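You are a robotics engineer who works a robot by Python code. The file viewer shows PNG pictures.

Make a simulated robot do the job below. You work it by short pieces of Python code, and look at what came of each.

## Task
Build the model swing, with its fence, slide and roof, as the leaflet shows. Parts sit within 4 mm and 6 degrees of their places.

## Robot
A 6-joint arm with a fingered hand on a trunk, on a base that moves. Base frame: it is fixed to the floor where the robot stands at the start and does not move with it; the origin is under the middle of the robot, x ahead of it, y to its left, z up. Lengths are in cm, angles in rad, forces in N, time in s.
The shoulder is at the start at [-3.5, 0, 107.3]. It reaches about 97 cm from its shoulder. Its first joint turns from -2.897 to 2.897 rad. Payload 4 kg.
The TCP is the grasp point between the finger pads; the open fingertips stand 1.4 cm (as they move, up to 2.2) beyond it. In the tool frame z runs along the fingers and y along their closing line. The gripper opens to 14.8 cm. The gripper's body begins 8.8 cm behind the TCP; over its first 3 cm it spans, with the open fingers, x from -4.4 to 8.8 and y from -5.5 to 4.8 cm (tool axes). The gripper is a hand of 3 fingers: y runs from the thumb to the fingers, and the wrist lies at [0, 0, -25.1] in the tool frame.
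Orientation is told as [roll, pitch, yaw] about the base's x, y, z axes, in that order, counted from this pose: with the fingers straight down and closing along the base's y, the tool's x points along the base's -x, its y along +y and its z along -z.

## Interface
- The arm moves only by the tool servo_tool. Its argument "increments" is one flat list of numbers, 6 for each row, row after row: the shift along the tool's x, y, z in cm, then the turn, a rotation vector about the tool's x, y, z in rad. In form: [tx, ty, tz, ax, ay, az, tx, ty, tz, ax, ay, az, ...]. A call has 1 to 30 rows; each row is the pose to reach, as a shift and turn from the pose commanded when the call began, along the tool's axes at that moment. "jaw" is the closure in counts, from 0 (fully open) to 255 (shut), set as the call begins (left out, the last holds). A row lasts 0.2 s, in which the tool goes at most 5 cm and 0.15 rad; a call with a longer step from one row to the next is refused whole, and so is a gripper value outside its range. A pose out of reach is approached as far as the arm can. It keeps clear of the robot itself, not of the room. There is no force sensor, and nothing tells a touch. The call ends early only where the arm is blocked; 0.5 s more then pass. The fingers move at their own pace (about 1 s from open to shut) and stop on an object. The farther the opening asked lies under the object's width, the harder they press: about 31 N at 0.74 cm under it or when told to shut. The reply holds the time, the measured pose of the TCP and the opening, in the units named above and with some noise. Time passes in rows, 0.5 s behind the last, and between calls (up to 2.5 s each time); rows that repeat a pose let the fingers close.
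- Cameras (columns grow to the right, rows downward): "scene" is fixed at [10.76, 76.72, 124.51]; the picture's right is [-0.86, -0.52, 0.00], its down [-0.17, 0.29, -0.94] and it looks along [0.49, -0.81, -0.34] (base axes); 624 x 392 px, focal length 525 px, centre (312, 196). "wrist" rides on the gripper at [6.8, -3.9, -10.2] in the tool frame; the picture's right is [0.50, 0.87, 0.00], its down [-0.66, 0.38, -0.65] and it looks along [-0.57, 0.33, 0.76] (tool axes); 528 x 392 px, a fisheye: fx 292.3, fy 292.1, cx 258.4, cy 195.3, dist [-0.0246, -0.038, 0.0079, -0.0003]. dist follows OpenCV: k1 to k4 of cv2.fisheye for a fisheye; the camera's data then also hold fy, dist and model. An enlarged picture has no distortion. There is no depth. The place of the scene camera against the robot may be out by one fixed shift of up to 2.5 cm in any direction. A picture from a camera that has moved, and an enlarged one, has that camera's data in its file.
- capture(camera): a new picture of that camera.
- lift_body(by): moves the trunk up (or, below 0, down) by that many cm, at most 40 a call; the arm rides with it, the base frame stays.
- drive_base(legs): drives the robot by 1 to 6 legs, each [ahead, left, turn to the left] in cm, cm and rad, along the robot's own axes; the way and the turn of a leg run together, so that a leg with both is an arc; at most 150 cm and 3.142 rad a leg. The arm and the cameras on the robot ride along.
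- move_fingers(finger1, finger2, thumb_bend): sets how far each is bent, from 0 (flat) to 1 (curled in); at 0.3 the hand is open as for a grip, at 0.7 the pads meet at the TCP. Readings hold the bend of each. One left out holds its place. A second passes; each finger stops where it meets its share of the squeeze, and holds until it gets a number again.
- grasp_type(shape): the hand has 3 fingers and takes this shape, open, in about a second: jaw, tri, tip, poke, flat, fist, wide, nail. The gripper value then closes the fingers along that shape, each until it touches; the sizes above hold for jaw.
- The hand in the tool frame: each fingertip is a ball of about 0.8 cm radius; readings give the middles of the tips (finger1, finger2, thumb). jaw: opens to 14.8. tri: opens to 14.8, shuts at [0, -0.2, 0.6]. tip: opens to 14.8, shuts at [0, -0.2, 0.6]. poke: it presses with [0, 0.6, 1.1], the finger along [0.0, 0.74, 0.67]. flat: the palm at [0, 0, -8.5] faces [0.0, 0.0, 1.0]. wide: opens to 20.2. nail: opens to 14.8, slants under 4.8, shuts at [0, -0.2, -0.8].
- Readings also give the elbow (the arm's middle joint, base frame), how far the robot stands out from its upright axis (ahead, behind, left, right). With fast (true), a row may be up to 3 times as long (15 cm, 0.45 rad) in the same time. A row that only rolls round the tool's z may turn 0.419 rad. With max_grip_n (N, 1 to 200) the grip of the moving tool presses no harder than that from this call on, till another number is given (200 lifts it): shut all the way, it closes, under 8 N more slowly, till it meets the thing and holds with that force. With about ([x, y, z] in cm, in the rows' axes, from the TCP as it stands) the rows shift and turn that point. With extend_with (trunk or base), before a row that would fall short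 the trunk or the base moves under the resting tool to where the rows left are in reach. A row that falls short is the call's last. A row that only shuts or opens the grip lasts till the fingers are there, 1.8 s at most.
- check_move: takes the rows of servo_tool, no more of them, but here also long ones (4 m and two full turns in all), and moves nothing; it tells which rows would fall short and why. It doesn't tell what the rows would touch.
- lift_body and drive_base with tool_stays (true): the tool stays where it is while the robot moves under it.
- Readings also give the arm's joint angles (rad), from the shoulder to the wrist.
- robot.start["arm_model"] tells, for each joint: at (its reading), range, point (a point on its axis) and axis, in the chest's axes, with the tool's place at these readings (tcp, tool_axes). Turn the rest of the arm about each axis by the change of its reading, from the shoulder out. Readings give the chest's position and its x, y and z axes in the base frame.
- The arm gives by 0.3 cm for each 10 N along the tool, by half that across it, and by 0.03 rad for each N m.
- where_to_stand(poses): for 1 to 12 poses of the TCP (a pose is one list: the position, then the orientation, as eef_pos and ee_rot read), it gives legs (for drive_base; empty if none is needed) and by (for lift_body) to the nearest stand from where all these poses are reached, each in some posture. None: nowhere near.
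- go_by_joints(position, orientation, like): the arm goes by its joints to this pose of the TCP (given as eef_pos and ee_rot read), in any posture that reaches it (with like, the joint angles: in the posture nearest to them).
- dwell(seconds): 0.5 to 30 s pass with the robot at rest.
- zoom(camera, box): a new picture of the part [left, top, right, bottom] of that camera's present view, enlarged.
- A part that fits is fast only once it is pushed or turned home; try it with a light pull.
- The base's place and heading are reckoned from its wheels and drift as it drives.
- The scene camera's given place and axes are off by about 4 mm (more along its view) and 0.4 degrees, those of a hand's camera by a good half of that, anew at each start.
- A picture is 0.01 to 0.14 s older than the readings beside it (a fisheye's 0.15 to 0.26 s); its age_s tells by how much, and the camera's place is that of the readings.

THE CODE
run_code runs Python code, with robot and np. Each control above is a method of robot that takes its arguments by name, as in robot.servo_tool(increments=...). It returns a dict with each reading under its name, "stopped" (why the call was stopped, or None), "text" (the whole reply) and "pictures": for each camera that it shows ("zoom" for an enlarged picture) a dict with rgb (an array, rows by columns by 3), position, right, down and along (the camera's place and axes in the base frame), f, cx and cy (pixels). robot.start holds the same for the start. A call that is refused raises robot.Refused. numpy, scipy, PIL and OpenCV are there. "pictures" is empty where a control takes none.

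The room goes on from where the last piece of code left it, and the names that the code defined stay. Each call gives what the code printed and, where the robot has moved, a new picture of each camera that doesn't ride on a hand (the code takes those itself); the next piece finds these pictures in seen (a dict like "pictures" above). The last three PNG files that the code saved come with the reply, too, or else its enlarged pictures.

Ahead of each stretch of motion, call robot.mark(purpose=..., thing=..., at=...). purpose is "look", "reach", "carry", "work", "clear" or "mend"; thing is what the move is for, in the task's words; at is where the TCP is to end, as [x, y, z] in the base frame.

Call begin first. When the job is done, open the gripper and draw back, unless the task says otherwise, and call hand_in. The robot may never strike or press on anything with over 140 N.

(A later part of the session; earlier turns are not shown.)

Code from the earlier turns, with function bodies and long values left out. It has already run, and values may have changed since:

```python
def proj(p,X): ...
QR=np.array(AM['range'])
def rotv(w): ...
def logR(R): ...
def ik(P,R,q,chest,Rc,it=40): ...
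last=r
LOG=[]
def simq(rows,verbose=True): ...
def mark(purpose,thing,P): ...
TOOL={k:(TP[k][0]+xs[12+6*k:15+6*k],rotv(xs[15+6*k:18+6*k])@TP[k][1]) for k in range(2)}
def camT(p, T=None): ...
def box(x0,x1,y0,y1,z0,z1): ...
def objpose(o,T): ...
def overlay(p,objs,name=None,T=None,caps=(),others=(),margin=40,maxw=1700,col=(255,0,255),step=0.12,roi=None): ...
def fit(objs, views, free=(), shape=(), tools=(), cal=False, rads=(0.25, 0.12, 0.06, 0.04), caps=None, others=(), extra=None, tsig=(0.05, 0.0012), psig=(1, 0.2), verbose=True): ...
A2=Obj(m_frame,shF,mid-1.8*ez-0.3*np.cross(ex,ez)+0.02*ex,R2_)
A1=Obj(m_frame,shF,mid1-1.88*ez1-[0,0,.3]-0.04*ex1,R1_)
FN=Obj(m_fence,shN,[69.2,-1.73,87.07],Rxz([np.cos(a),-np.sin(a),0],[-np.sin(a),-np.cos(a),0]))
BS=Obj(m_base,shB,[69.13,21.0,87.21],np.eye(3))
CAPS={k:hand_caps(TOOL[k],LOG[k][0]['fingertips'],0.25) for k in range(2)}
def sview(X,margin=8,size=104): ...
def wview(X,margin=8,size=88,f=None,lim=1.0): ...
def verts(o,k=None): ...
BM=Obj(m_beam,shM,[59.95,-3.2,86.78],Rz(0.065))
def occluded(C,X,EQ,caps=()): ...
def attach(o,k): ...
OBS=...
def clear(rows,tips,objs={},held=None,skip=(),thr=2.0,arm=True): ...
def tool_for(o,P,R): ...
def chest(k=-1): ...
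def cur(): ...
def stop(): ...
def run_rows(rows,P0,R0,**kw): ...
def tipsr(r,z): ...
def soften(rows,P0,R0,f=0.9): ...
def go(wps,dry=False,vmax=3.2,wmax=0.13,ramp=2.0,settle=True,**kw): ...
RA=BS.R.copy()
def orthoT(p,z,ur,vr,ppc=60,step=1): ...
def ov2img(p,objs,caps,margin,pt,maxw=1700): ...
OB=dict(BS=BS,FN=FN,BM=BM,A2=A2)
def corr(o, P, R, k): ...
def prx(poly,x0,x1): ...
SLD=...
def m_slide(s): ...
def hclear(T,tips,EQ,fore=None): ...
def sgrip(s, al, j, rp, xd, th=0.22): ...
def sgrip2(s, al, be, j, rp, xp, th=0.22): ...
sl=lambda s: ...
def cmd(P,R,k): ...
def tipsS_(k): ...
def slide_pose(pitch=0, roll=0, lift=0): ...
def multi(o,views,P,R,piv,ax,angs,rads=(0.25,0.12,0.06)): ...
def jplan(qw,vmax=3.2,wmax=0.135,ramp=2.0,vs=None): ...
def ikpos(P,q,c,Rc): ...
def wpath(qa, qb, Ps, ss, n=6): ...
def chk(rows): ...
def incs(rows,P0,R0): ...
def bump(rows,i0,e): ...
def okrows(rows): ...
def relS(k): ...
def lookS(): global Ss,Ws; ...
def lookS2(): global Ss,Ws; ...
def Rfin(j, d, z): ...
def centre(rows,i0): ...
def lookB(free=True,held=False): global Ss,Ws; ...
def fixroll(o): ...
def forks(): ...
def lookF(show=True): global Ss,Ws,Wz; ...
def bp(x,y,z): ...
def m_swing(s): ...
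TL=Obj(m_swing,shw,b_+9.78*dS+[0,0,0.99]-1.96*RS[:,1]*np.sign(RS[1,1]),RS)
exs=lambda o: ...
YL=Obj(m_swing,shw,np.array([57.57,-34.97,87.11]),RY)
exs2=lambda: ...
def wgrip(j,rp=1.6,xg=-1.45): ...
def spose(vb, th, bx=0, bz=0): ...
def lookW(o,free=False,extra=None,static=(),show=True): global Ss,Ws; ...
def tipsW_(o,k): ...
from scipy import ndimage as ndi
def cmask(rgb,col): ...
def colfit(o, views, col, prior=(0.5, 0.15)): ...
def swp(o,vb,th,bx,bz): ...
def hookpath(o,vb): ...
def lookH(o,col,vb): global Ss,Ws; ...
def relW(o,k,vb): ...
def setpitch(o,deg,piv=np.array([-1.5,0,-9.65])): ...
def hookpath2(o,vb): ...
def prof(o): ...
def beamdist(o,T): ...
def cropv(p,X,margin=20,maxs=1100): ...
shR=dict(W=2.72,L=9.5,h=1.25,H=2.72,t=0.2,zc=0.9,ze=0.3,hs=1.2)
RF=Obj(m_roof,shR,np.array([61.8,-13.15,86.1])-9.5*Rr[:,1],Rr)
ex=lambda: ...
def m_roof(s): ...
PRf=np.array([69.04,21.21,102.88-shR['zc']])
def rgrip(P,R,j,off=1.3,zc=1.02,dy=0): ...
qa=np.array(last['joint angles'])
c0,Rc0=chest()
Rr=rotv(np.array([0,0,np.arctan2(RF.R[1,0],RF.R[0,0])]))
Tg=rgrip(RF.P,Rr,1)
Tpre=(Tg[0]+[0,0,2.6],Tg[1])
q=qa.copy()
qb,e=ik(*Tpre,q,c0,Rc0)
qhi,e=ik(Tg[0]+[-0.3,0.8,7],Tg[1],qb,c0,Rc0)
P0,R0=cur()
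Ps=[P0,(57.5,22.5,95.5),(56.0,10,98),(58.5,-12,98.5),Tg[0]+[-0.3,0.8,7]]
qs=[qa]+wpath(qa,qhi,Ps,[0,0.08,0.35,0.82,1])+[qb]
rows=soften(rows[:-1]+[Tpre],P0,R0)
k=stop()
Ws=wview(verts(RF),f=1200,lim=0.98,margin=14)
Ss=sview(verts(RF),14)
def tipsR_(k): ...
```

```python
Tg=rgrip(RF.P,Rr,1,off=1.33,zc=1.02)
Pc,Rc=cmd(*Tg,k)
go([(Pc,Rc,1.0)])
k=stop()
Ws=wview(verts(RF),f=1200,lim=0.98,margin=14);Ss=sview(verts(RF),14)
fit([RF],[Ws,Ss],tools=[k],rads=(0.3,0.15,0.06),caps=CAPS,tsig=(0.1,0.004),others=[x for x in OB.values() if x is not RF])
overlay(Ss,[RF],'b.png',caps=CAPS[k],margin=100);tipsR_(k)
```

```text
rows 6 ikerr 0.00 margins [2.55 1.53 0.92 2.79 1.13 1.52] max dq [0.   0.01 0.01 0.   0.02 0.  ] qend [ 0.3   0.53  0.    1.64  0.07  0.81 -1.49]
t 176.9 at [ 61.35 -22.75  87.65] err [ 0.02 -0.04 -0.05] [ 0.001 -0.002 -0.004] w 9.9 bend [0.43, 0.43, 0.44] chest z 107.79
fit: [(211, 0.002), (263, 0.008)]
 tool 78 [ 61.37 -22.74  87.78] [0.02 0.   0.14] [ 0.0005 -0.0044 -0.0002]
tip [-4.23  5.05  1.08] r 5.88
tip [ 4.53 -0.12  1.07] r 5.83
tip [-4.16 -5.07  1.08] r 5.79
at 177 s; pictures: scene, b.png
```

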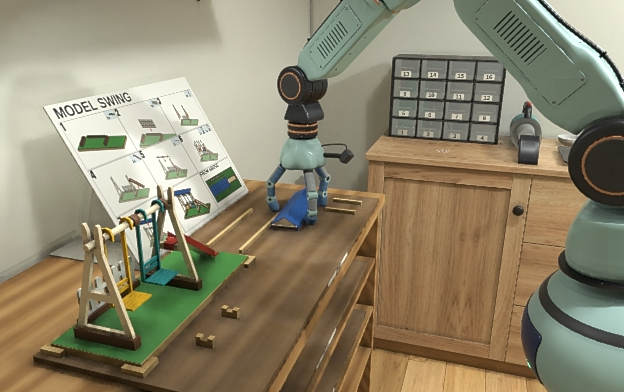

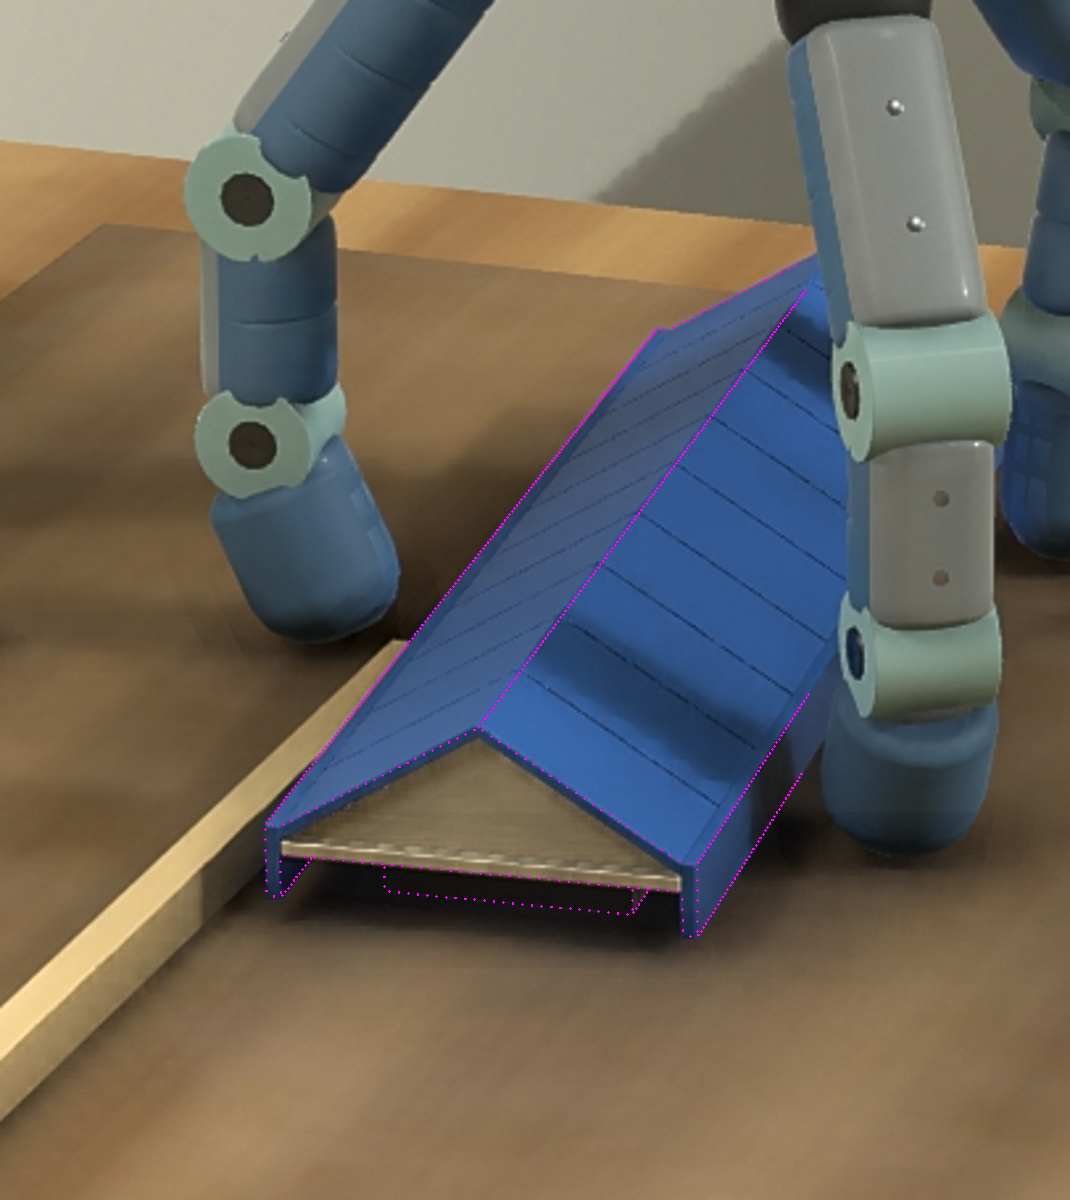

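```python
P0,R0=cur()
run_rows([(P0+[0,0,-0.06],R0)]*4,P0,R0,jaw=132,max_grip_n=12)
k=stop()
Ws=wview(verts(RF),f=1200,lim=0.98,margin=14);Ss=sview(verts(RF),14)
fit([RF],[Ws,Ss],free=[RF],tools=[k],rads=(0.3,0.15,0.06),caps=CAPS,tsig=(0.1,0.004),others=[x for x in OB.values() if x is not RF])
overlay(Ws,[RF],'a.png',caps=CAPS[k],margin=100);overlay(Ss,[RF],'b.png',caps=CAPS[k],margin=100);tipsR_(k)
```

```text
t 178.8 at [ 61.33 -22.7   87.57] err [-0.04  0.05 -0.15] [0.    0.002 0.001] w 6.77 bend [0.53, 0.5, 0.52] chest z 107.79
fit: [(143, 0.004), (251, 0.012)]
 obj [ 62.42 -22.22  86.27] axes [[0.996, 0.091, -0.011], [-0.091, 0.996, 0.0], [0.011, 0.001, 1.0]] sd [0.052 0.133 0.055 0.001 0.002 0.001]
 tool 79 [ 61.28 -22.7   87.72] [-0.05 -0.    0.15] [ 0.0002  0.0039 -0.0003]
tip [-3.39  3.07  0.95] r 4.08
tip [ 3.25 -0.46  0.85] r 4.44
tip [-3.19 -3.84  0.84] r 4.00
at 179 s; pictures: scene, a.png, b.png
```

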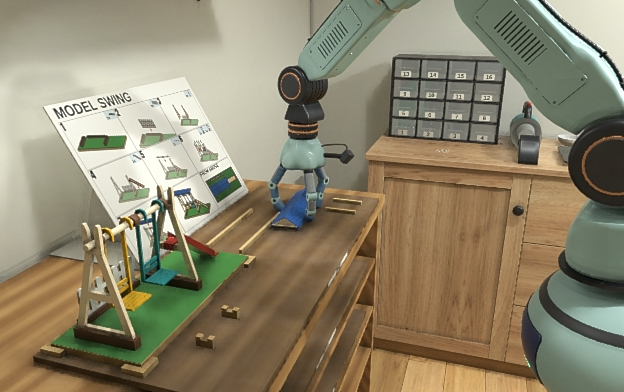

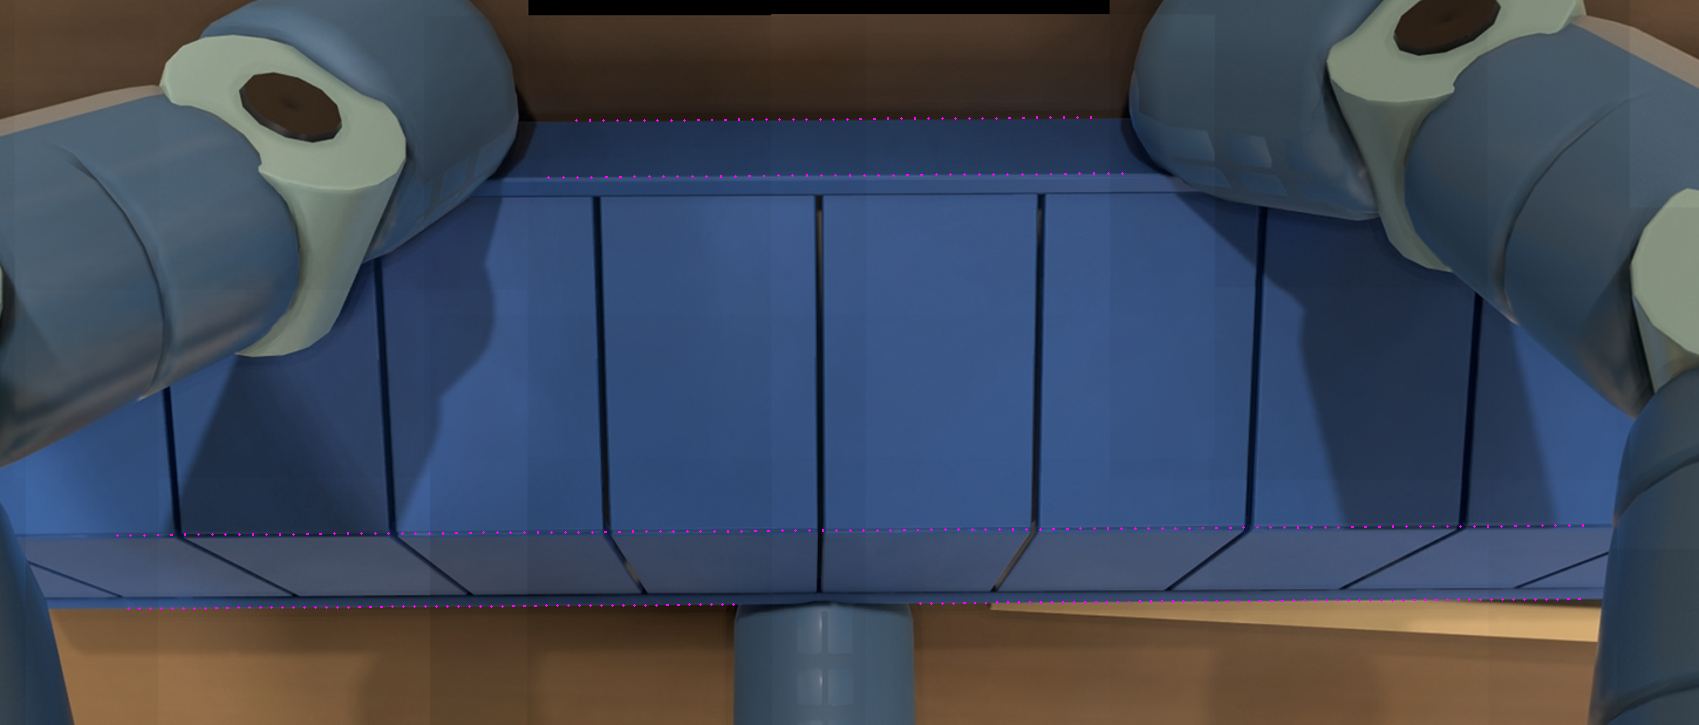

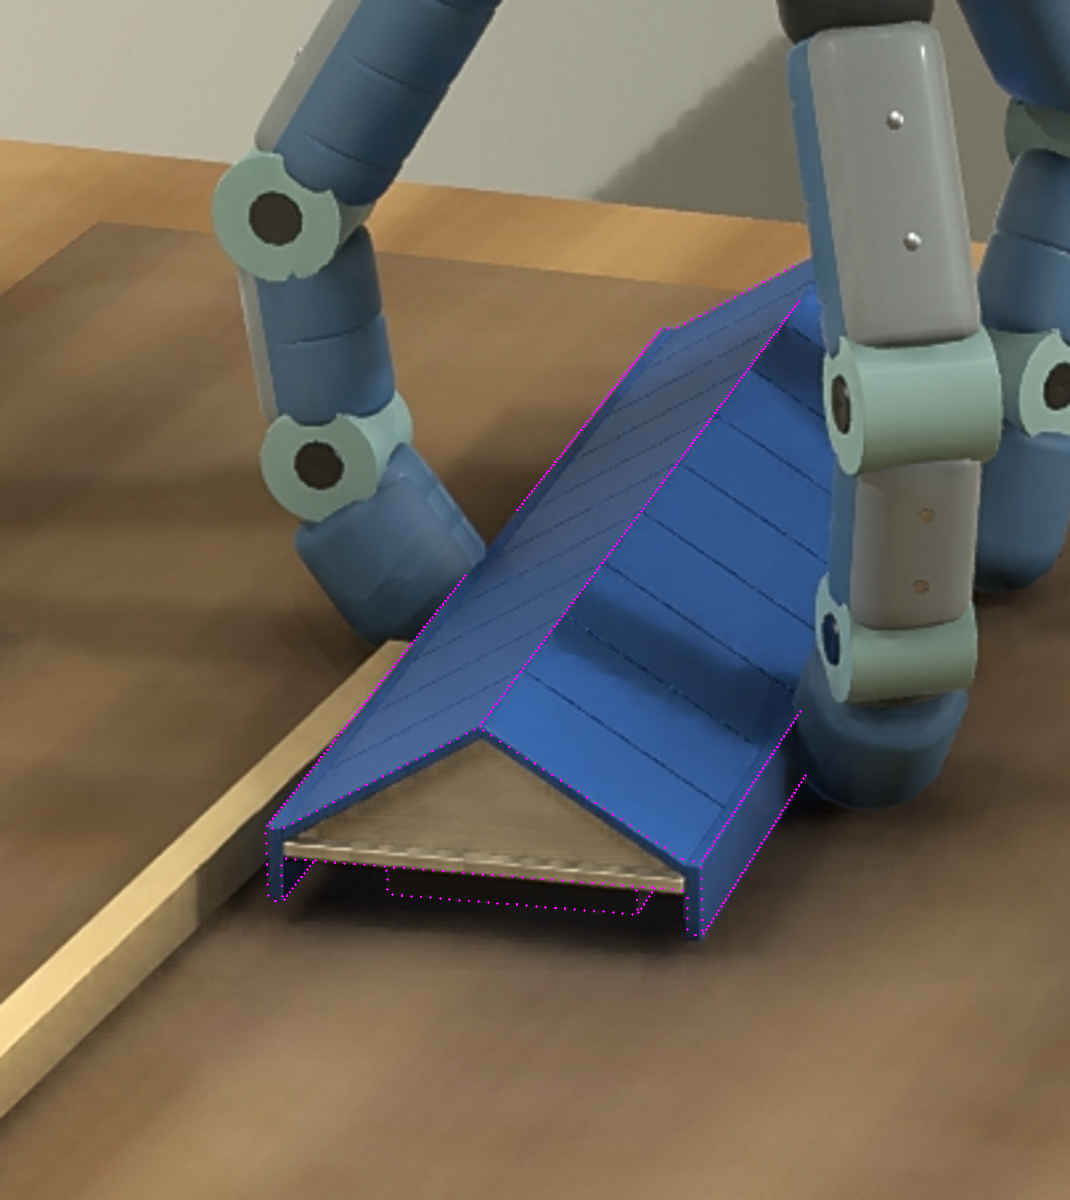

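```python
def seam_obs(vw):
    kk=vw.get('k',vw.get('ks'));cam=camT(vw);P,R=objpose(RF,TOOL[kk]);s=shR;g=cam['rgb'].astype(float).sum(2);out=[]
    for j in range(-4,5):
        y0=j*s['L']/5
        for x in(-2.0,-1.2,-0.5):
            z=s['H']+(s['hs']-s['H'])*abs(x)/(s['W']-s['t'])
            ys=y0+np.linspace(-.6,.6,121);pr=0
            X0=P+R@[x,y0,z]
            if occluded(cam['position'],np.array([X0+R[:,1]*d for d in(-.6,0,.6)]),[],CAPS[kk]).any(): continue
            for dx in(-.1,0,.1):
                zz=s['H']+(s['hs']-s['H'])*abs(x+dx)/(s['W']-s['t'])
                q=proj(cam,np.c_[np.full(121,x+dx),ys,np.full(121,zz)]@R.T+P)-.5
                pr=pr+ndi.map_coordinates(g,[q[:,1],q[:,0]],order=1,cval=0)/3
            if pr.min()<=1: continue
            d=ndi.gaussian_filter1d(pr,3)-ndi.gaussian_filter1d(pr,10);i=d[10:-10].argmin()+10
            if -d[i]<0.02*pr.mean(): continue
            out.append((x,y0,z,proj(cam,(P+R@[x,ys[i],z])[None])[0],ys[i]-y0))
    if out:
        m=np.median([o[4] for o in out]);out=[o for o in out if abs(o[4]-m)<0.15]
    return out
def seam_res(vw,ob):
    kk=vw.get('k',vw.get('ks'));cam=camT(vw);P,R=objpose(RF,TOOL[kk]);res=[]
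    for x,y0,z,q,_ in ob:
        d=R.T@(cam['along']+cam['right']*(q[0]-cam['cx'])/cam['f']+cam['down']*(q[1]-cam['cy'])/cam['f']);c=R.T@(cam['position']-P)
        n=np.array([-(shR['H']-shR['hs'])/(shR['W']-shR['t']),0,1]);t=(np.array([x,y0,z])-c)@n/(d@n);res.append(((c+t*d)[1]-y0)/0.02)
    return res
def lookR(st=(),roi=None):
    global Ws,Ss
    k=stop();st=list(st);X=np.concatenate([verts(RF,k)]+[verts(o) for o in st]) if RF.hand else np.concatenate([verts(RF)]+[verts(o) for o in st])
    Ws=wview(X,f=1200,lim=0.98,margin=14);Ss=sview(X,14)
    oth=[x for x in OB.values() if x is not RF and not any(x is y for y in st)]
    fit([RF]+st,[Ws,Ss],free=[RF],tools=[k],rads=(0.3,0.15),caps=CAPS,tsig=(0.1,0.004),others=oth,verbose=False)
    ob=seam_obs(Ws);print('seams',len(ob),np.round(np.mean([o[4] for o in ob]),3))
    fit([RF]+st,[Ws,Ss],free=[RF],tools=[k],rads=(0.15,0.08,0.05),caps=CAPS,tsig=(0.1,0.004),others=oth,extra=lambda:seam_res(Ws,ob))
    overlay(Ws,[RF]+st,'a.png',caps=CAPS[k],margin=60,others=oth);overlay(Ss,[RF]+st,'b.png',caps=CAPS[k],margin=60,others=oth);tipsR_(k)
    P,R=objpose(RF,TOOL[k]);print('roof at',P.round(2),'rot',np.degrees(logR(R@RA.T)).round(2));return k
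k=lookR()
attach(RF,k);OB.pop('RF')
Tp_=tool_for(RF,PRf,RA)
mark('carry','roof',Tp_[0])
P0,R0=cur()
go([(P0+[-0.2,0,1.0],R0,0.7),(P0+[-0.5,0.6,3.5],R0,1.6)])
k=lookR()
```

```text
seams 15 -0.485
fit: [(147, 0.002), (247, 0.013)]
 obj [ 62.56 -22.58  86.12] axes [[0.996, 0.09, -0.01], [-0.09, 0.996, -0.001], [0.009, 0.002, 1.0]] sd [0.032 0.081 0.034 0.001 0.002 0.001]
 tool 79 [ 61.35 -22.62  87.61] [0.02 0.08 0.04] [-0.0004  0.0055 -0.0005]
tip [-3.42  3.51  1.  ] r 4.08
tip [ 3.22 -0.02  0.87] r 4.44
tip [-3.21 -3.4   0.88] r 4.00
roof at [ 62.56 -22.58  86.12] rot [-0.09  0.71  5.04]
rows 7 ikerr 0.00 margins [2.56 1.53 0.92 2.79 1.13 1.51] max dq [0.   0.02 0.   0.   0.02 0.01] qend [ 0.3   0.46  0.    1.65  0.07  0.87 -1.47]
t 180.4 at [ 60.8  -22.14  90.95] err [-0.06 -0.12 -0.16] [ 0.    -0.003 -0.001] w 6.98 bend [0.52, 0.5, 0.52] chest z 107.79
seams 15 -0.365
fit: [(148, 0.003), (255, 0.008)]
 obj [-1.04  0.53  1.53] axes [[-0.865, 0.501, 0.012], [0.501, 0.865, 0.001], [-0.01, 0.007, -1.0]] sd [0.01  0.008 0.012 0.002 0.002 0.002]
 tool 80 [ 60.78 -22.11  90.96] [-0.02  0.03  0.01] [-0.0019  0.0067 -0.    ]
tip [-3.41  3.63  0.99] r 4.21
tip [3.31 0.07 0.96] r 4.49
tip [-3.2  -3.5   0.91] r 4.09
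roof at [ 61.94 -22.06  89.43] rot [-0.08  1.14  4.95]
at 180 s; pictures: scene, a.png, b.png
```

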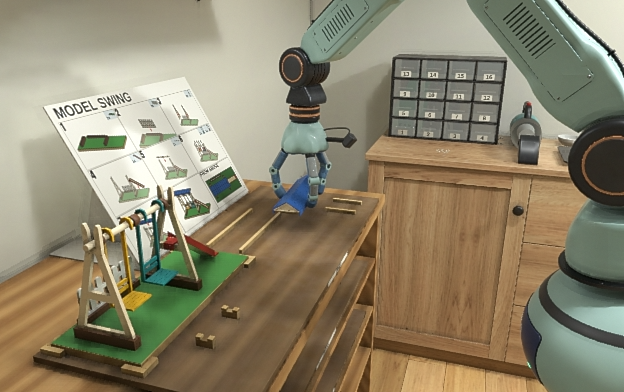

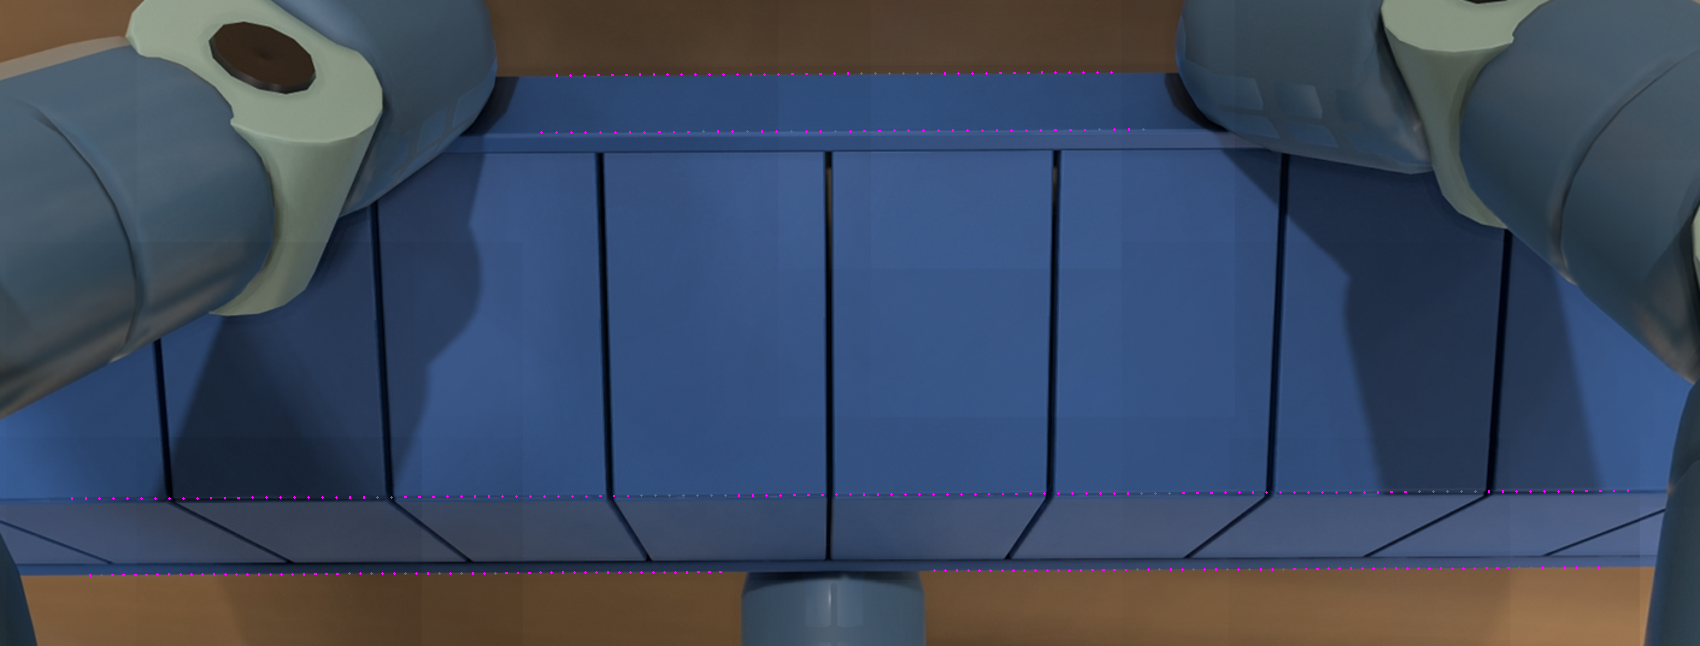

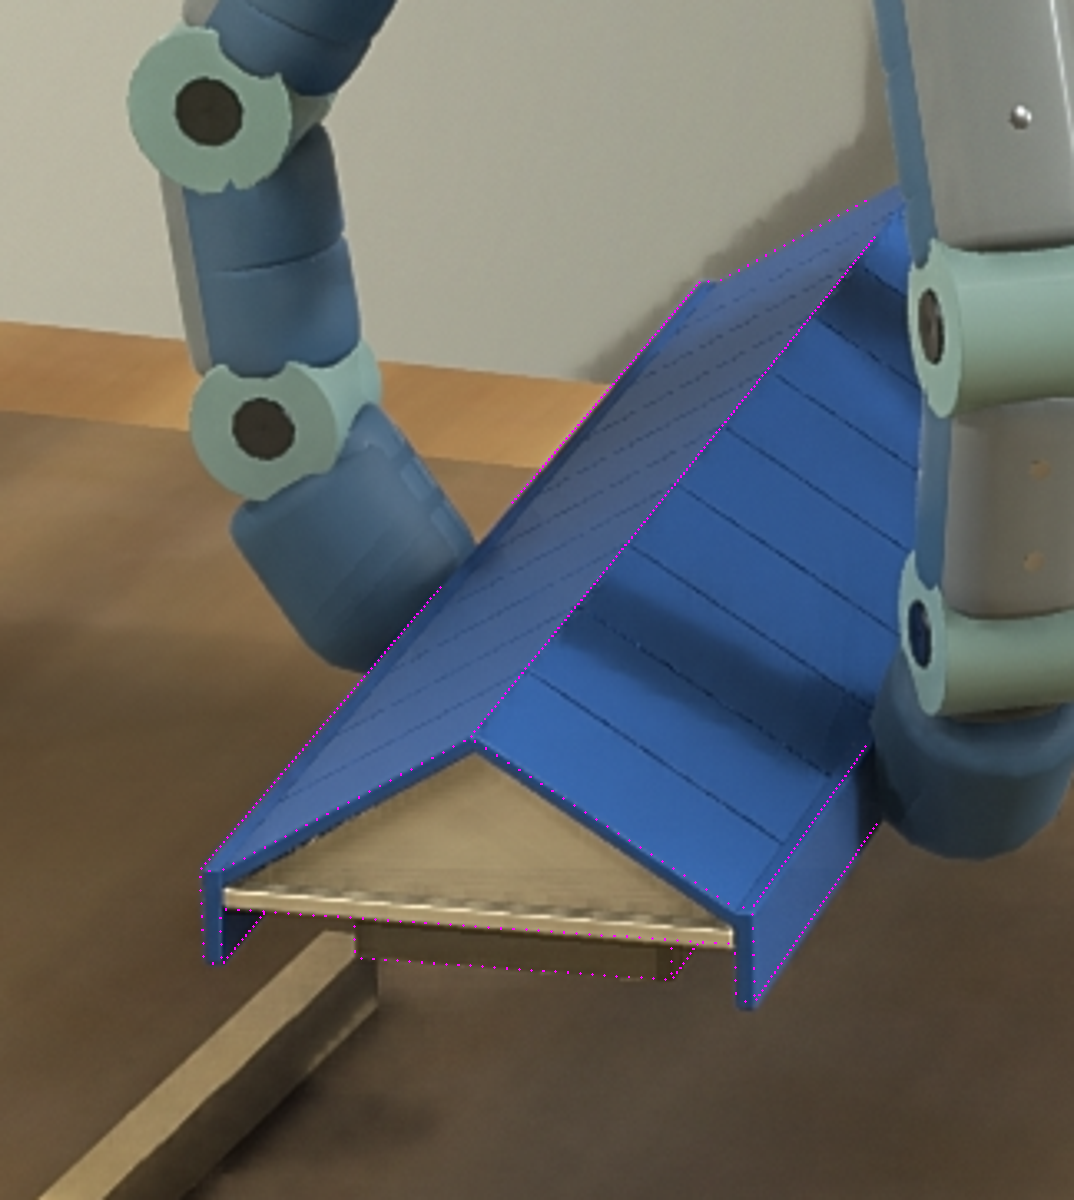

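```python
def rp(P,R=RA): return tool_for(RF,np.array(P,float),R)
Tpre=rp(PRf+[0,0,shR['zc']+0.55])
Pc,Rc=cmd(*Tpre,k)
wps=[rp([66,-3,105.2]),rp(PRf+[0,-1.5,3.2]),(Pc,Rc,1.2)]
rows=go(wps,dry=True,vmax=3.0,ramp=2.5)
tipsRf=np.array(LOG[k][0]['fingertips'])
clear(rows,tipsRf,OB,held=RF,thr=4);print(okrows(rows))
print(np.array([objpose(RF,T)[0] for T in rows]).round(1).tolist())
clear([rp(PRf)],tipsr(5.8,0.6),OB,thr=4)
```

```text
rows 22 ikerr 0.00 margins [2.38 1.39 0.83 2.78 0.55 1.53] max dq [0.06 0.05 0.09 0.01 0.05 0.06] qend [-0.49  0.67  0.    0.87 -0.09  1.44 -0.56]
clearance: {('tray', 'hand'): (3.81, 0, 'f1.2'), ('tray', 'held'): (3.67, 0, 'held'), ('rails', 'hand'): (2.99, 0, 'f1.2'), ('rails', 'held'): (2.85, 0, 'held'), ('A1', 'held'): (0.68, 21, 'held'), ('TL', 'held'): (1.57, 21, 'held'), ('BM', 'held'): (2.18, 21, 'held'), ('A1', 'hand'): (2.33, 18, 'f2.2'), ('TL', 'hand'): (2.38, 17, 'f1.2'), ('YL', 'held'): (1.55, 21, 'held'), ('YL', 'hand'): (2.45, 17, 'f1.2'), ('A2', 'held'): (0.7, 21, 'held'), ('A2', 'hand'): (2.49, 21, 'f0.2'), ('BM', 'hand'): (3.54, 21, 'f1.2')}
True
[[62.0, -21.6, 89.8], [62.3, -20.4, 90.8], [62.7, -18.3, 92.6], [63.2, -16.1, 94.4], [63.7, -13.8, 96.2], [64.2, -11.7, 98.0], [64.6, -9.4, 99.9], [65.1, -7.1, 101.8], [65.6, -5.0, 103.5], [66.0, -2.5, 104.7], [66.4, 0.2, 105.2], [66.8, 3.2, 105.2], [67.2, 6.0, 105.2], [67.6, 8.9, 105.2], [68.0, 11.9, 105.2], [68.4, 14.7, 105.2], [68.7, 17.6, 105.1], [69.0, 19.5, 104.8], [69.0, 20.6, 104.1], [69.0, 21.1, 103.6], [69.0, 21.2, 103.4], [69.0, 21.2, 103.4]]
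clearance: {('A2', 'hand'): (2.09, 0, 'f0.2'), ('A1', 'hand'): (2.07, 0, 'f2.2'), ('SLD', 'hand'): (3.12, 0, 'f2.2'), ('BM', 'hand'): (3.11, 0, 'f2.2'), ('TL', 'hand'): (2.43, 0, 'f2.2'), ('YL', 'hand'): (2.39, 0, 'f0.2')}
at 180 s; pictures: scene
```

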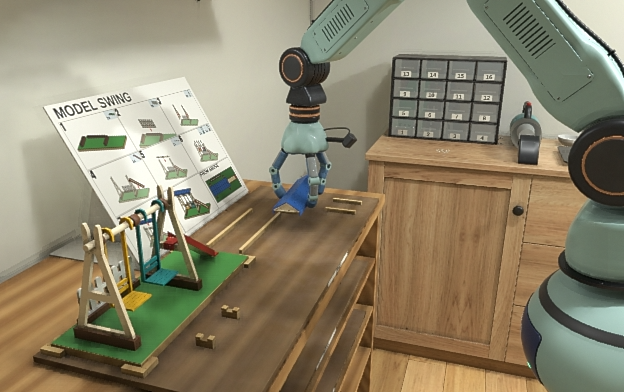

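```python
wps[-1]=(Pc+[0,0,0.1],Rc,1.2)
go(wps,vmax=3.0,ramp=2.5)
k=lookR(st=[A1,A2,BM,BS])
```

```text
rows 22 ikerr 0.00 margins [2.38 1.39 0.83 2.78 0.55 1.53] max dq [0.05 0.06 0.09 0.01 0.05 0.06] qend [-0.49  0.67  0.    0.87 -0.09  1.45 -0.56]
t 185.0 at [ 67.53  21.31 105.1 ] err [-0.32  0.05  0.06] [-0.002 -0.007  0.009] w 6.99 bend [0.52, 0.5, 0.52] chest z 107.79
seams 15 -0.125
fit: [(970, 0.005), (1596, 0.015)]
 obj [-1.07  0.55  1.55] axes [[-0.865, 0.502, 0.008], [0.502, 0.865, 0.002], [-0.006, 0.005, -1.0]] sd [0.008 0.007 0.009 0.001 0.001 0.001]
 tool 81 [ 67.47  21.38 105.15] [-0.06  0.07  0.05] [-0.001  -0.0039 -0.0011]
tip [-3.44  3.64  1.03] r 4.21
tip [3.28 0.07 0.97] r 4.49
tip [-3.24 -3.49  0.94] r 4.09
roof at [ 68.72  21.32 103.63] rot [-0.23 -0.91  0.54]
at 185 s; pictures: scene, a.png, b.png
```

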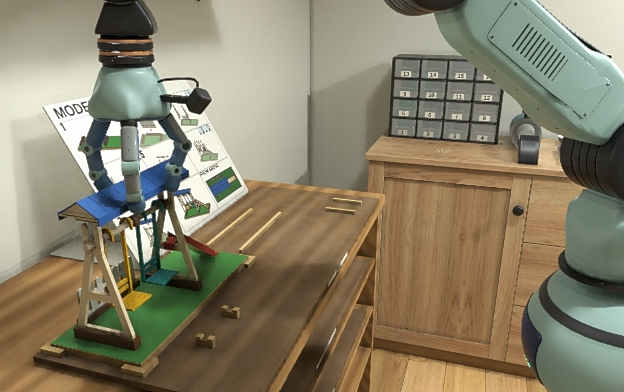

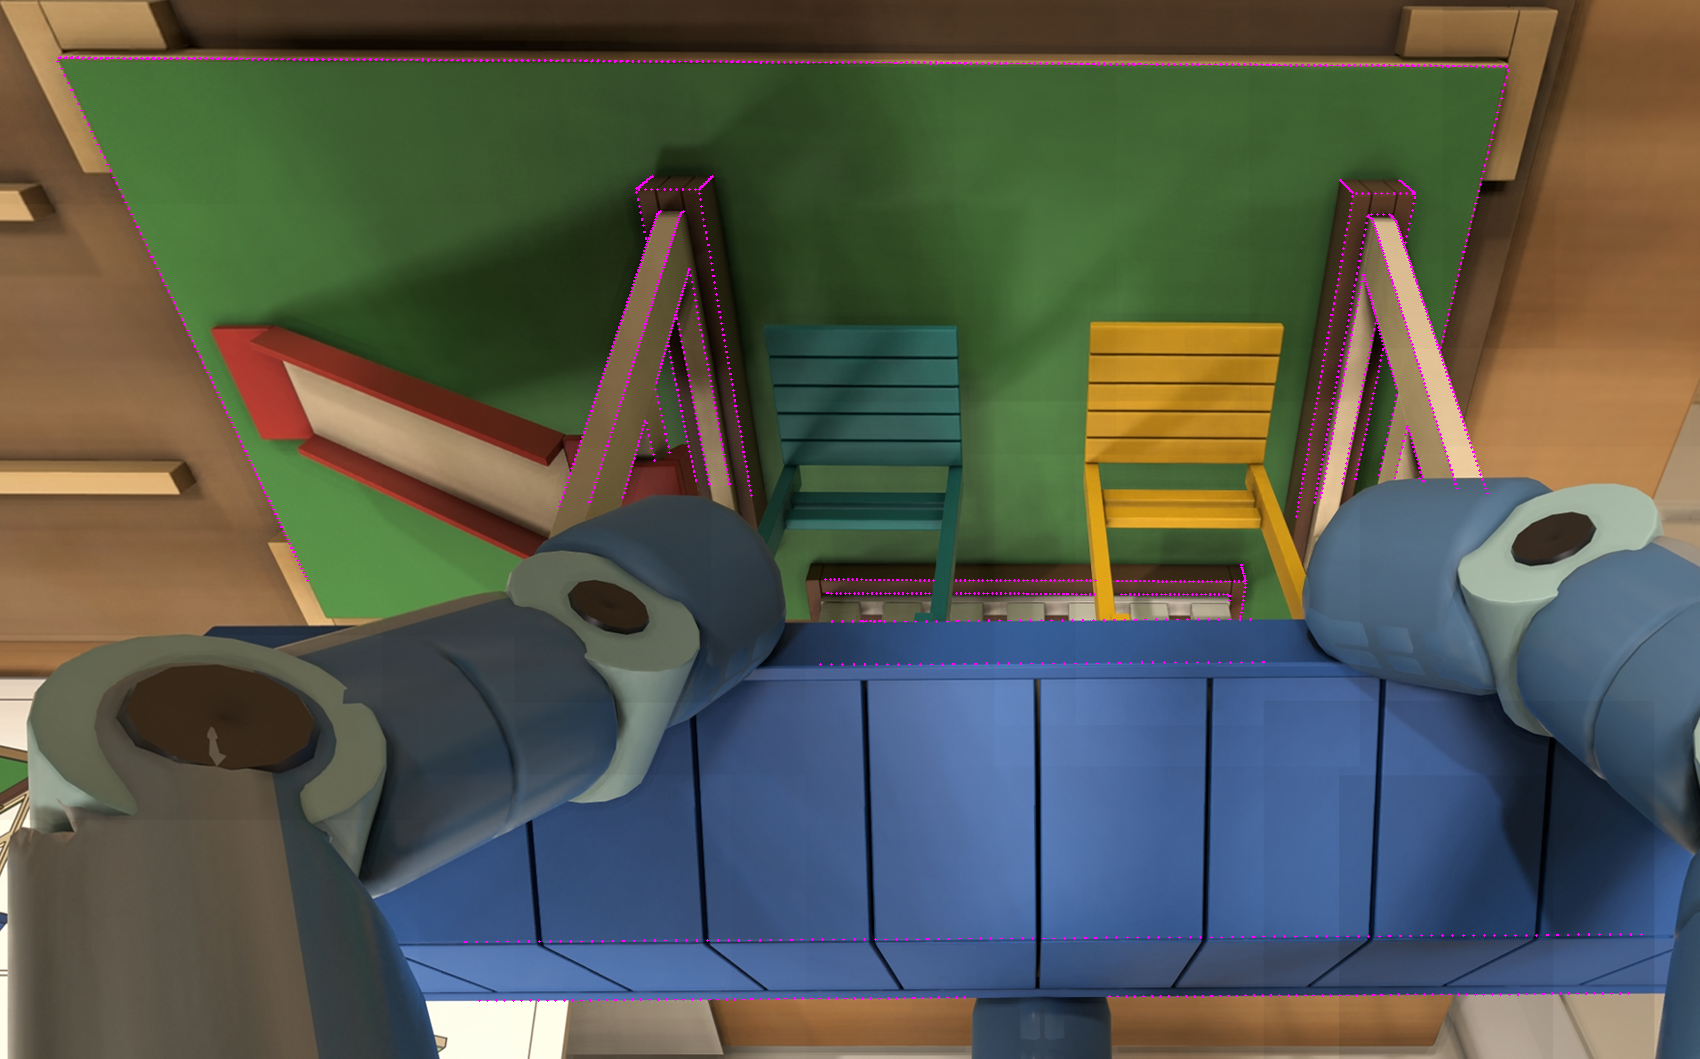

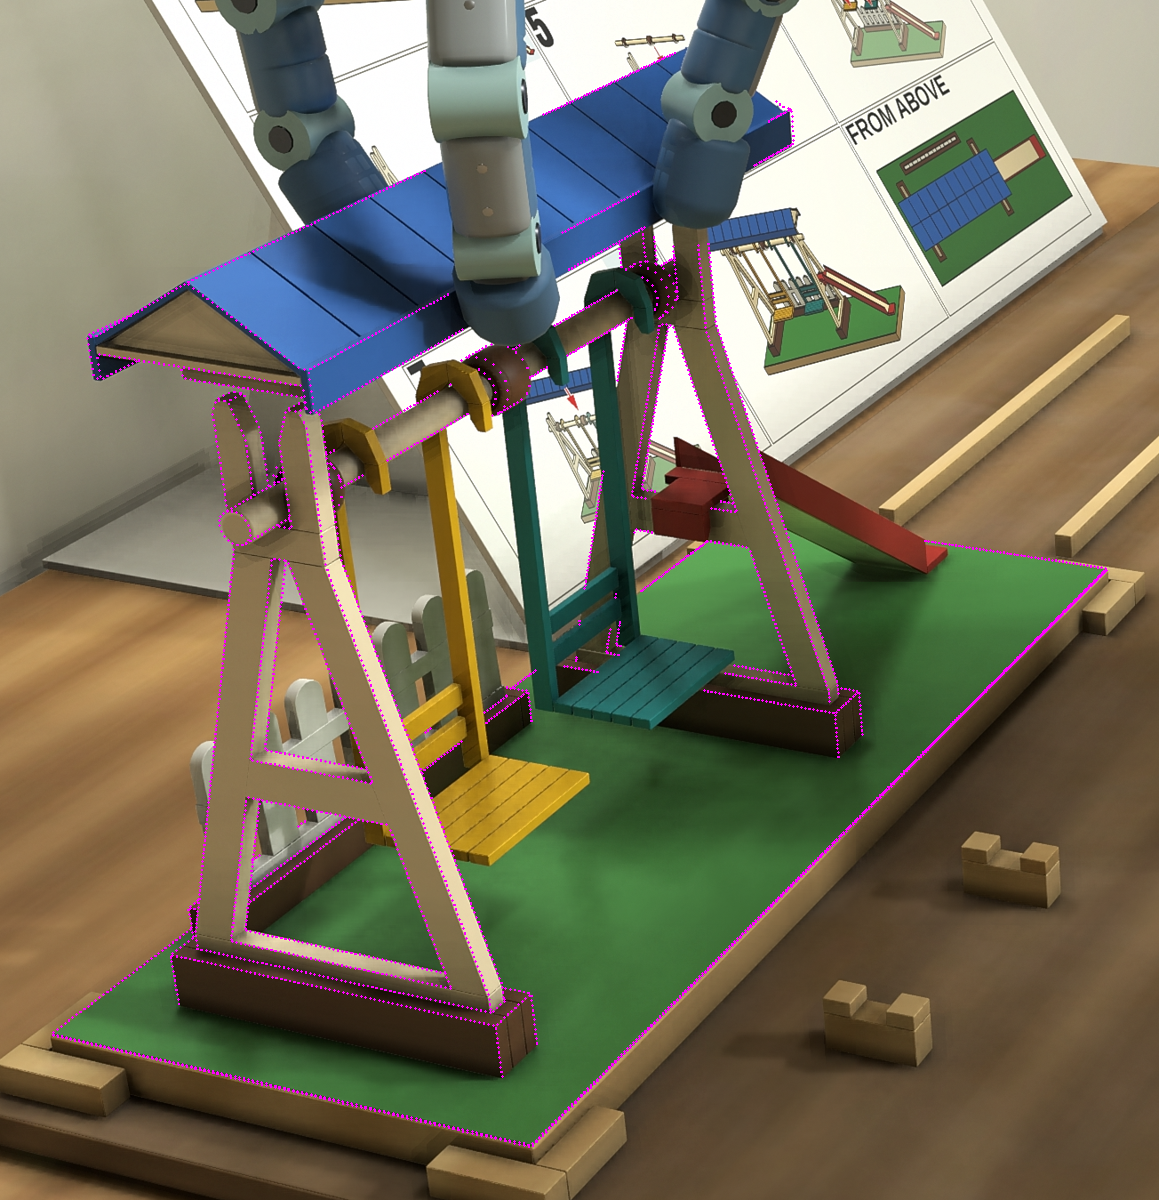

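```python
A1b=(A1.P.copy(),A1.R.copy());A2b=(A2.P.copy(),A2.R.copy())
def relR(k):
    P,R=objpose(RF,TOOL[k])
    for o,y in((A1,-7.5),(A2,7.5)):
        t=o.P+o.R@[0,0,15.6];print('prong tips',t.round(2),'in pocket',(R.T@(t-P)-[0,y,shR['zc']]).round(2))
    print('roof',P.round(2),np.degrees(logR(R@RA.T)).round(2))
relR(k)
oth=[FN,SLD,TL,YL]
ob=seam_obs(Ws)
def exA():
    return list(seam_res(Ws,ob))+list((A1.P-A1b[0])/0.03)+list((A2.P-A2b[0])/0.03)+list(logR(A1.R@A1b[1].T)/[0.02,0.003,0.005])+list(logR(A2.R@A2b[1].T)/[0.02,0.003,0.005])
fit([RF,A1,A2,BM,BS],[Ws,Ss],free=[RF,A1,A2],tools=[k],rads=(0.12,0.08,0.05),caps=CAPS,tsig=(0.1,0.004),others=oth,extra=exA)
relR(k)
P,R=objpose(RF,TOOL[k])
overlay(Ss,[RF,A1,A2,BM],'a.png',caps=CAPS[k],margin=30,others=oth,roi=[P+R@[x,y,z] for x in(-3,3) for y in(6,10) for z in(-3,3)])
overlay(Ss,[RF,A1,A2,BM],'b.png',caps=CAPS[k],margin=30,others=oth,roi=[P+R@[x,y,z] for x in(-3,3) for y in(-6,-10) for z in(-3,3)])
```

```text
prong tips [ 69.03  13.78 102.89] in pocket [ 0.22 -0.04 -1.66]
prong tips [ 69.04  28.65 102.87] in pocket [ 0.4  -0.17 -1.63]
roof [ 68.72  21.32 103.63] [-0.23 -0.91  0.54]
fit: [(970, 0.006), (1602, 0.009)]
 obj [-1.07  0.54  1.55] axes [[-0.865, 0.501, 0.008], [0.501, 0.865, 0.002], [-0.006, 0.006, -1.0]] sd [0.008 0.007 0.009 0.001 0.001 0.002]
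 obj [69.07 13.67 87.31] axes [[1.0, -0.002, 0.003], [0.002, 1.0, -0.006], [-0.003, 0.006, 1.0]] sd [0.009 0.009 0.009 0.002 0.001 0.002]
 obj [69.12 28.64 87.28] axes [[1.0, -0.001, 0.004], [0.001, 1.0, -0.002], [-0.004, 0.002, 1.0]] sd [0.005 0.005 0.004 0.001 0.001 0.001]
 tool 81 [ 67.47  21.37 105.15] [-0.06  0.06  0.04] [-0.0009 -0.0039 -0.0012]
prong tips [ 69.03  13.77 102.91] in pocket [ 0.22 -0.05 -1.65]
prong tips [ 69.06  28.67 102.88] in pocket [ 0.41 -0.15 -1.61]
roof [ 68.71  21.32 103.63] [-0.25 -0.9   0.5 ]
at 185 s; pictures: a.png, b.png
```

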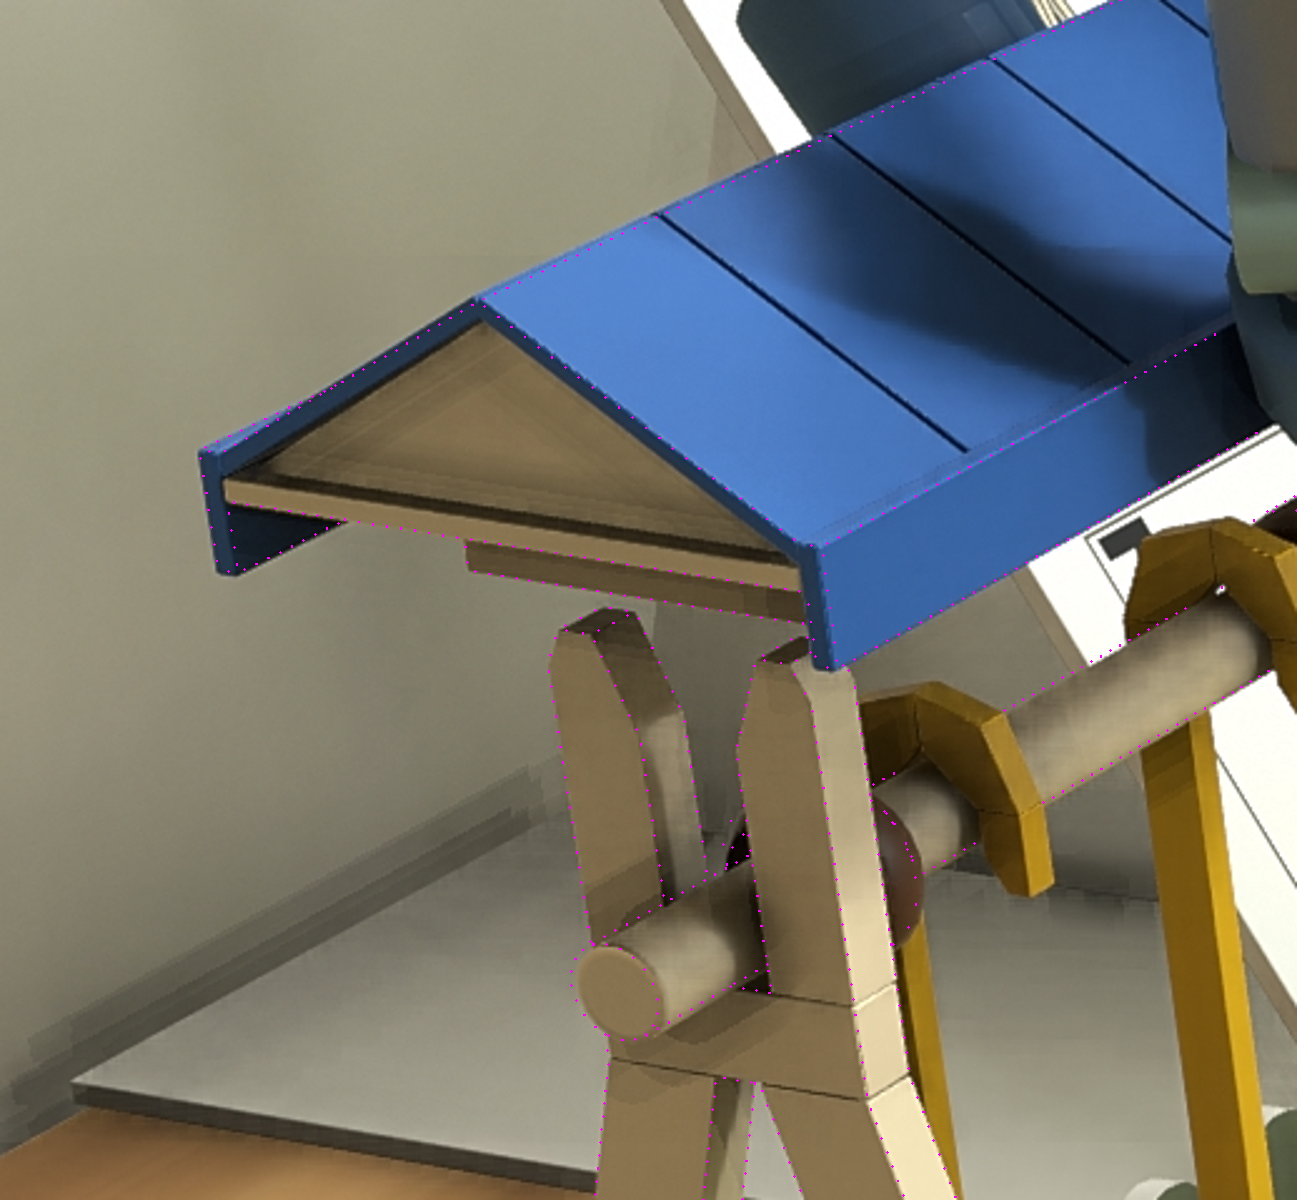

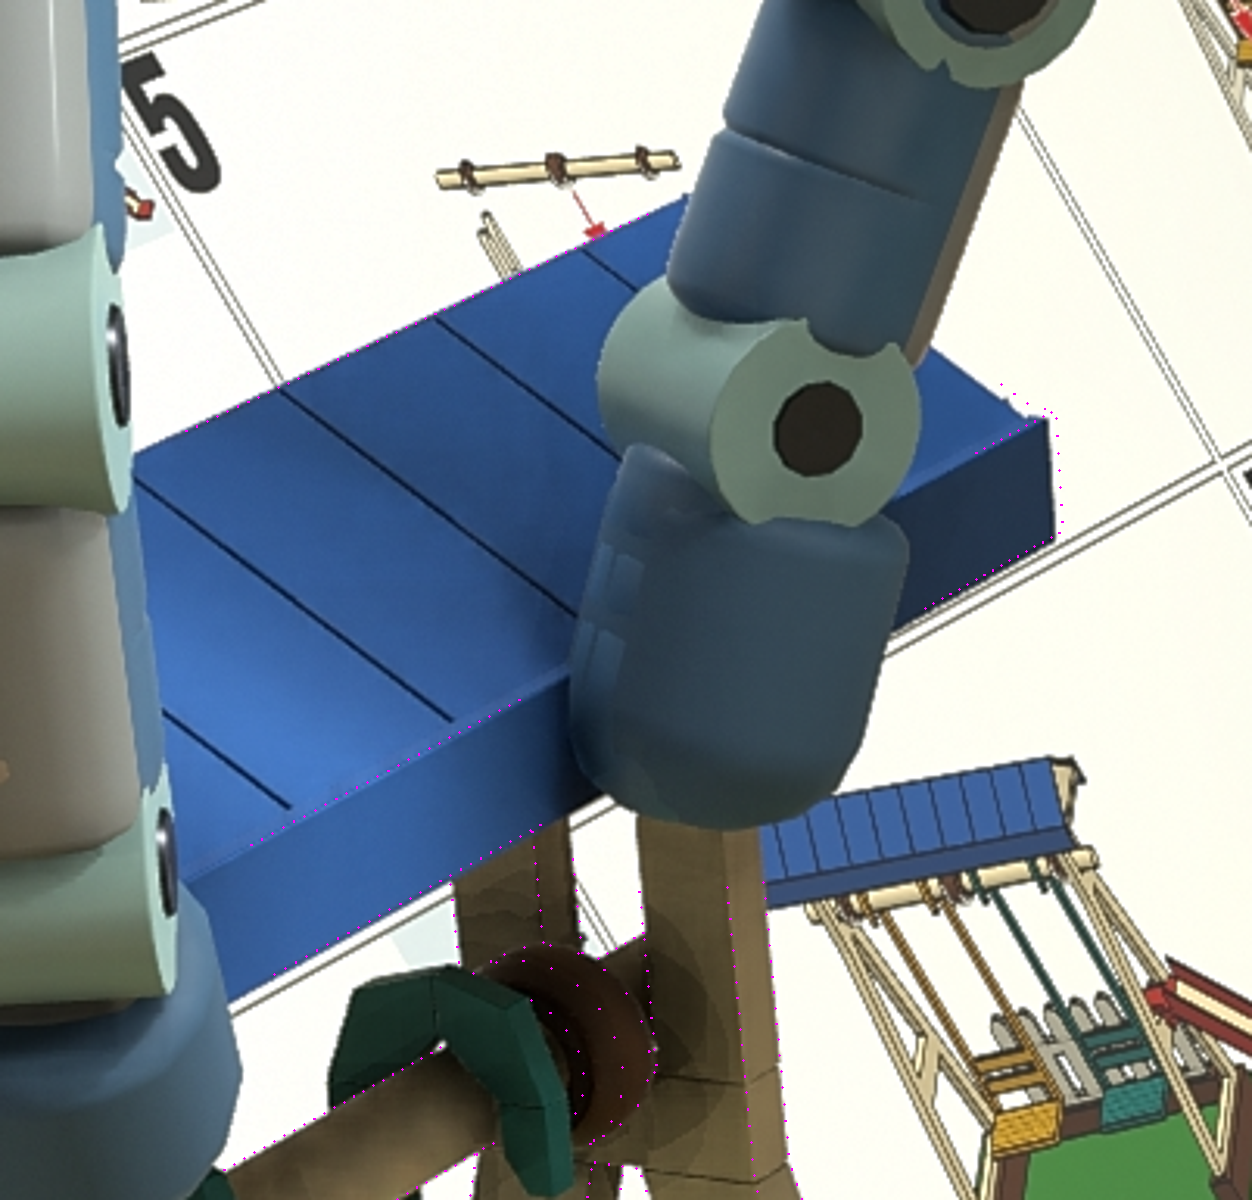

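```python
PRf=np.array([69.045,21.2,102.89-shR['zc']])
Pc,Rc=corr(RF,PRf+[0,0,1.05],RA,k)
go([(Pc,Rc,0.35)],wmax=0.02)
k=lookR(st=[A1,A2,BM,BS]);relR(k)
P,R=objpose(RF,TOOL[k])
overlay(Ss,[RF,A1,A2,BM],'a.png',caps=CAPS[k],margin=30,others=oth,roi=[P+R@[x,y,z] for x in(-3,3) for y in(6,10) for z in(-3,3)])
overlay(Ss,[RF,A1,A2,BM],'b.png',caps=CAPS[k],margin=30,others=oth,roi=[P+R@[x,y,z] for x in(-3,3) for y in(-6,-10) for z in(-3,3)])
```

```text
rows 5 ikerr 0.00 margins [2.37 1.39 0.84 2.77 0.57 2.44] max dq [0.   0.01 0.01 0.   0.01 0.  ] qend [-0.48  0.67  0.    0.87 -0.08  1.44 -0.56]
t 186.2 at [ 67.89  21.09 104.58] err [ 0.06 -0.17 -0.01] [0.002 0.008 0.001] w 6.99 bend [0.52, 0.5, 0.52] chest z 107.79
seams 15 -0.019
fit: [(964, 0.005), (1583, 0.009)]
 obj [-1.05  0.53  1.52] axes [[-0.864, 0.504, 0.012], [0.504, 0.864, 0.001], [-0.01, 0.007, -1.0]] sd [0.007 0.005 0.007 0.001 0.001 0.001]
 tool 82 [ 67.79  21.21 104.6 ] [-0.1   0.12  0.02] [ 0.0017 -0.0127 -0.0002]
tip [-3.41  3.64  0.99] r 4.21
tip [3.31 0.07 0.95] r 4.49
tip [-3.22 -3.48  0.9 ] r 4.09
roof at [ 68.99  21.15 103.1 ] rot [ 0.26 -0.06  0.18]
prong tips [ 69.03  13.77 102.91] in pocket [ 0.    0.11 -1.05]
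prong tips [ 69.06  28.67 102.88] in pocket [ 0.11  0.01 -1.14]
roof [ 68.99  21.15 103.1 ] [ 0.26 -0.06  0.18]
at 186 s; pictures: scene, a.png, b.png
```

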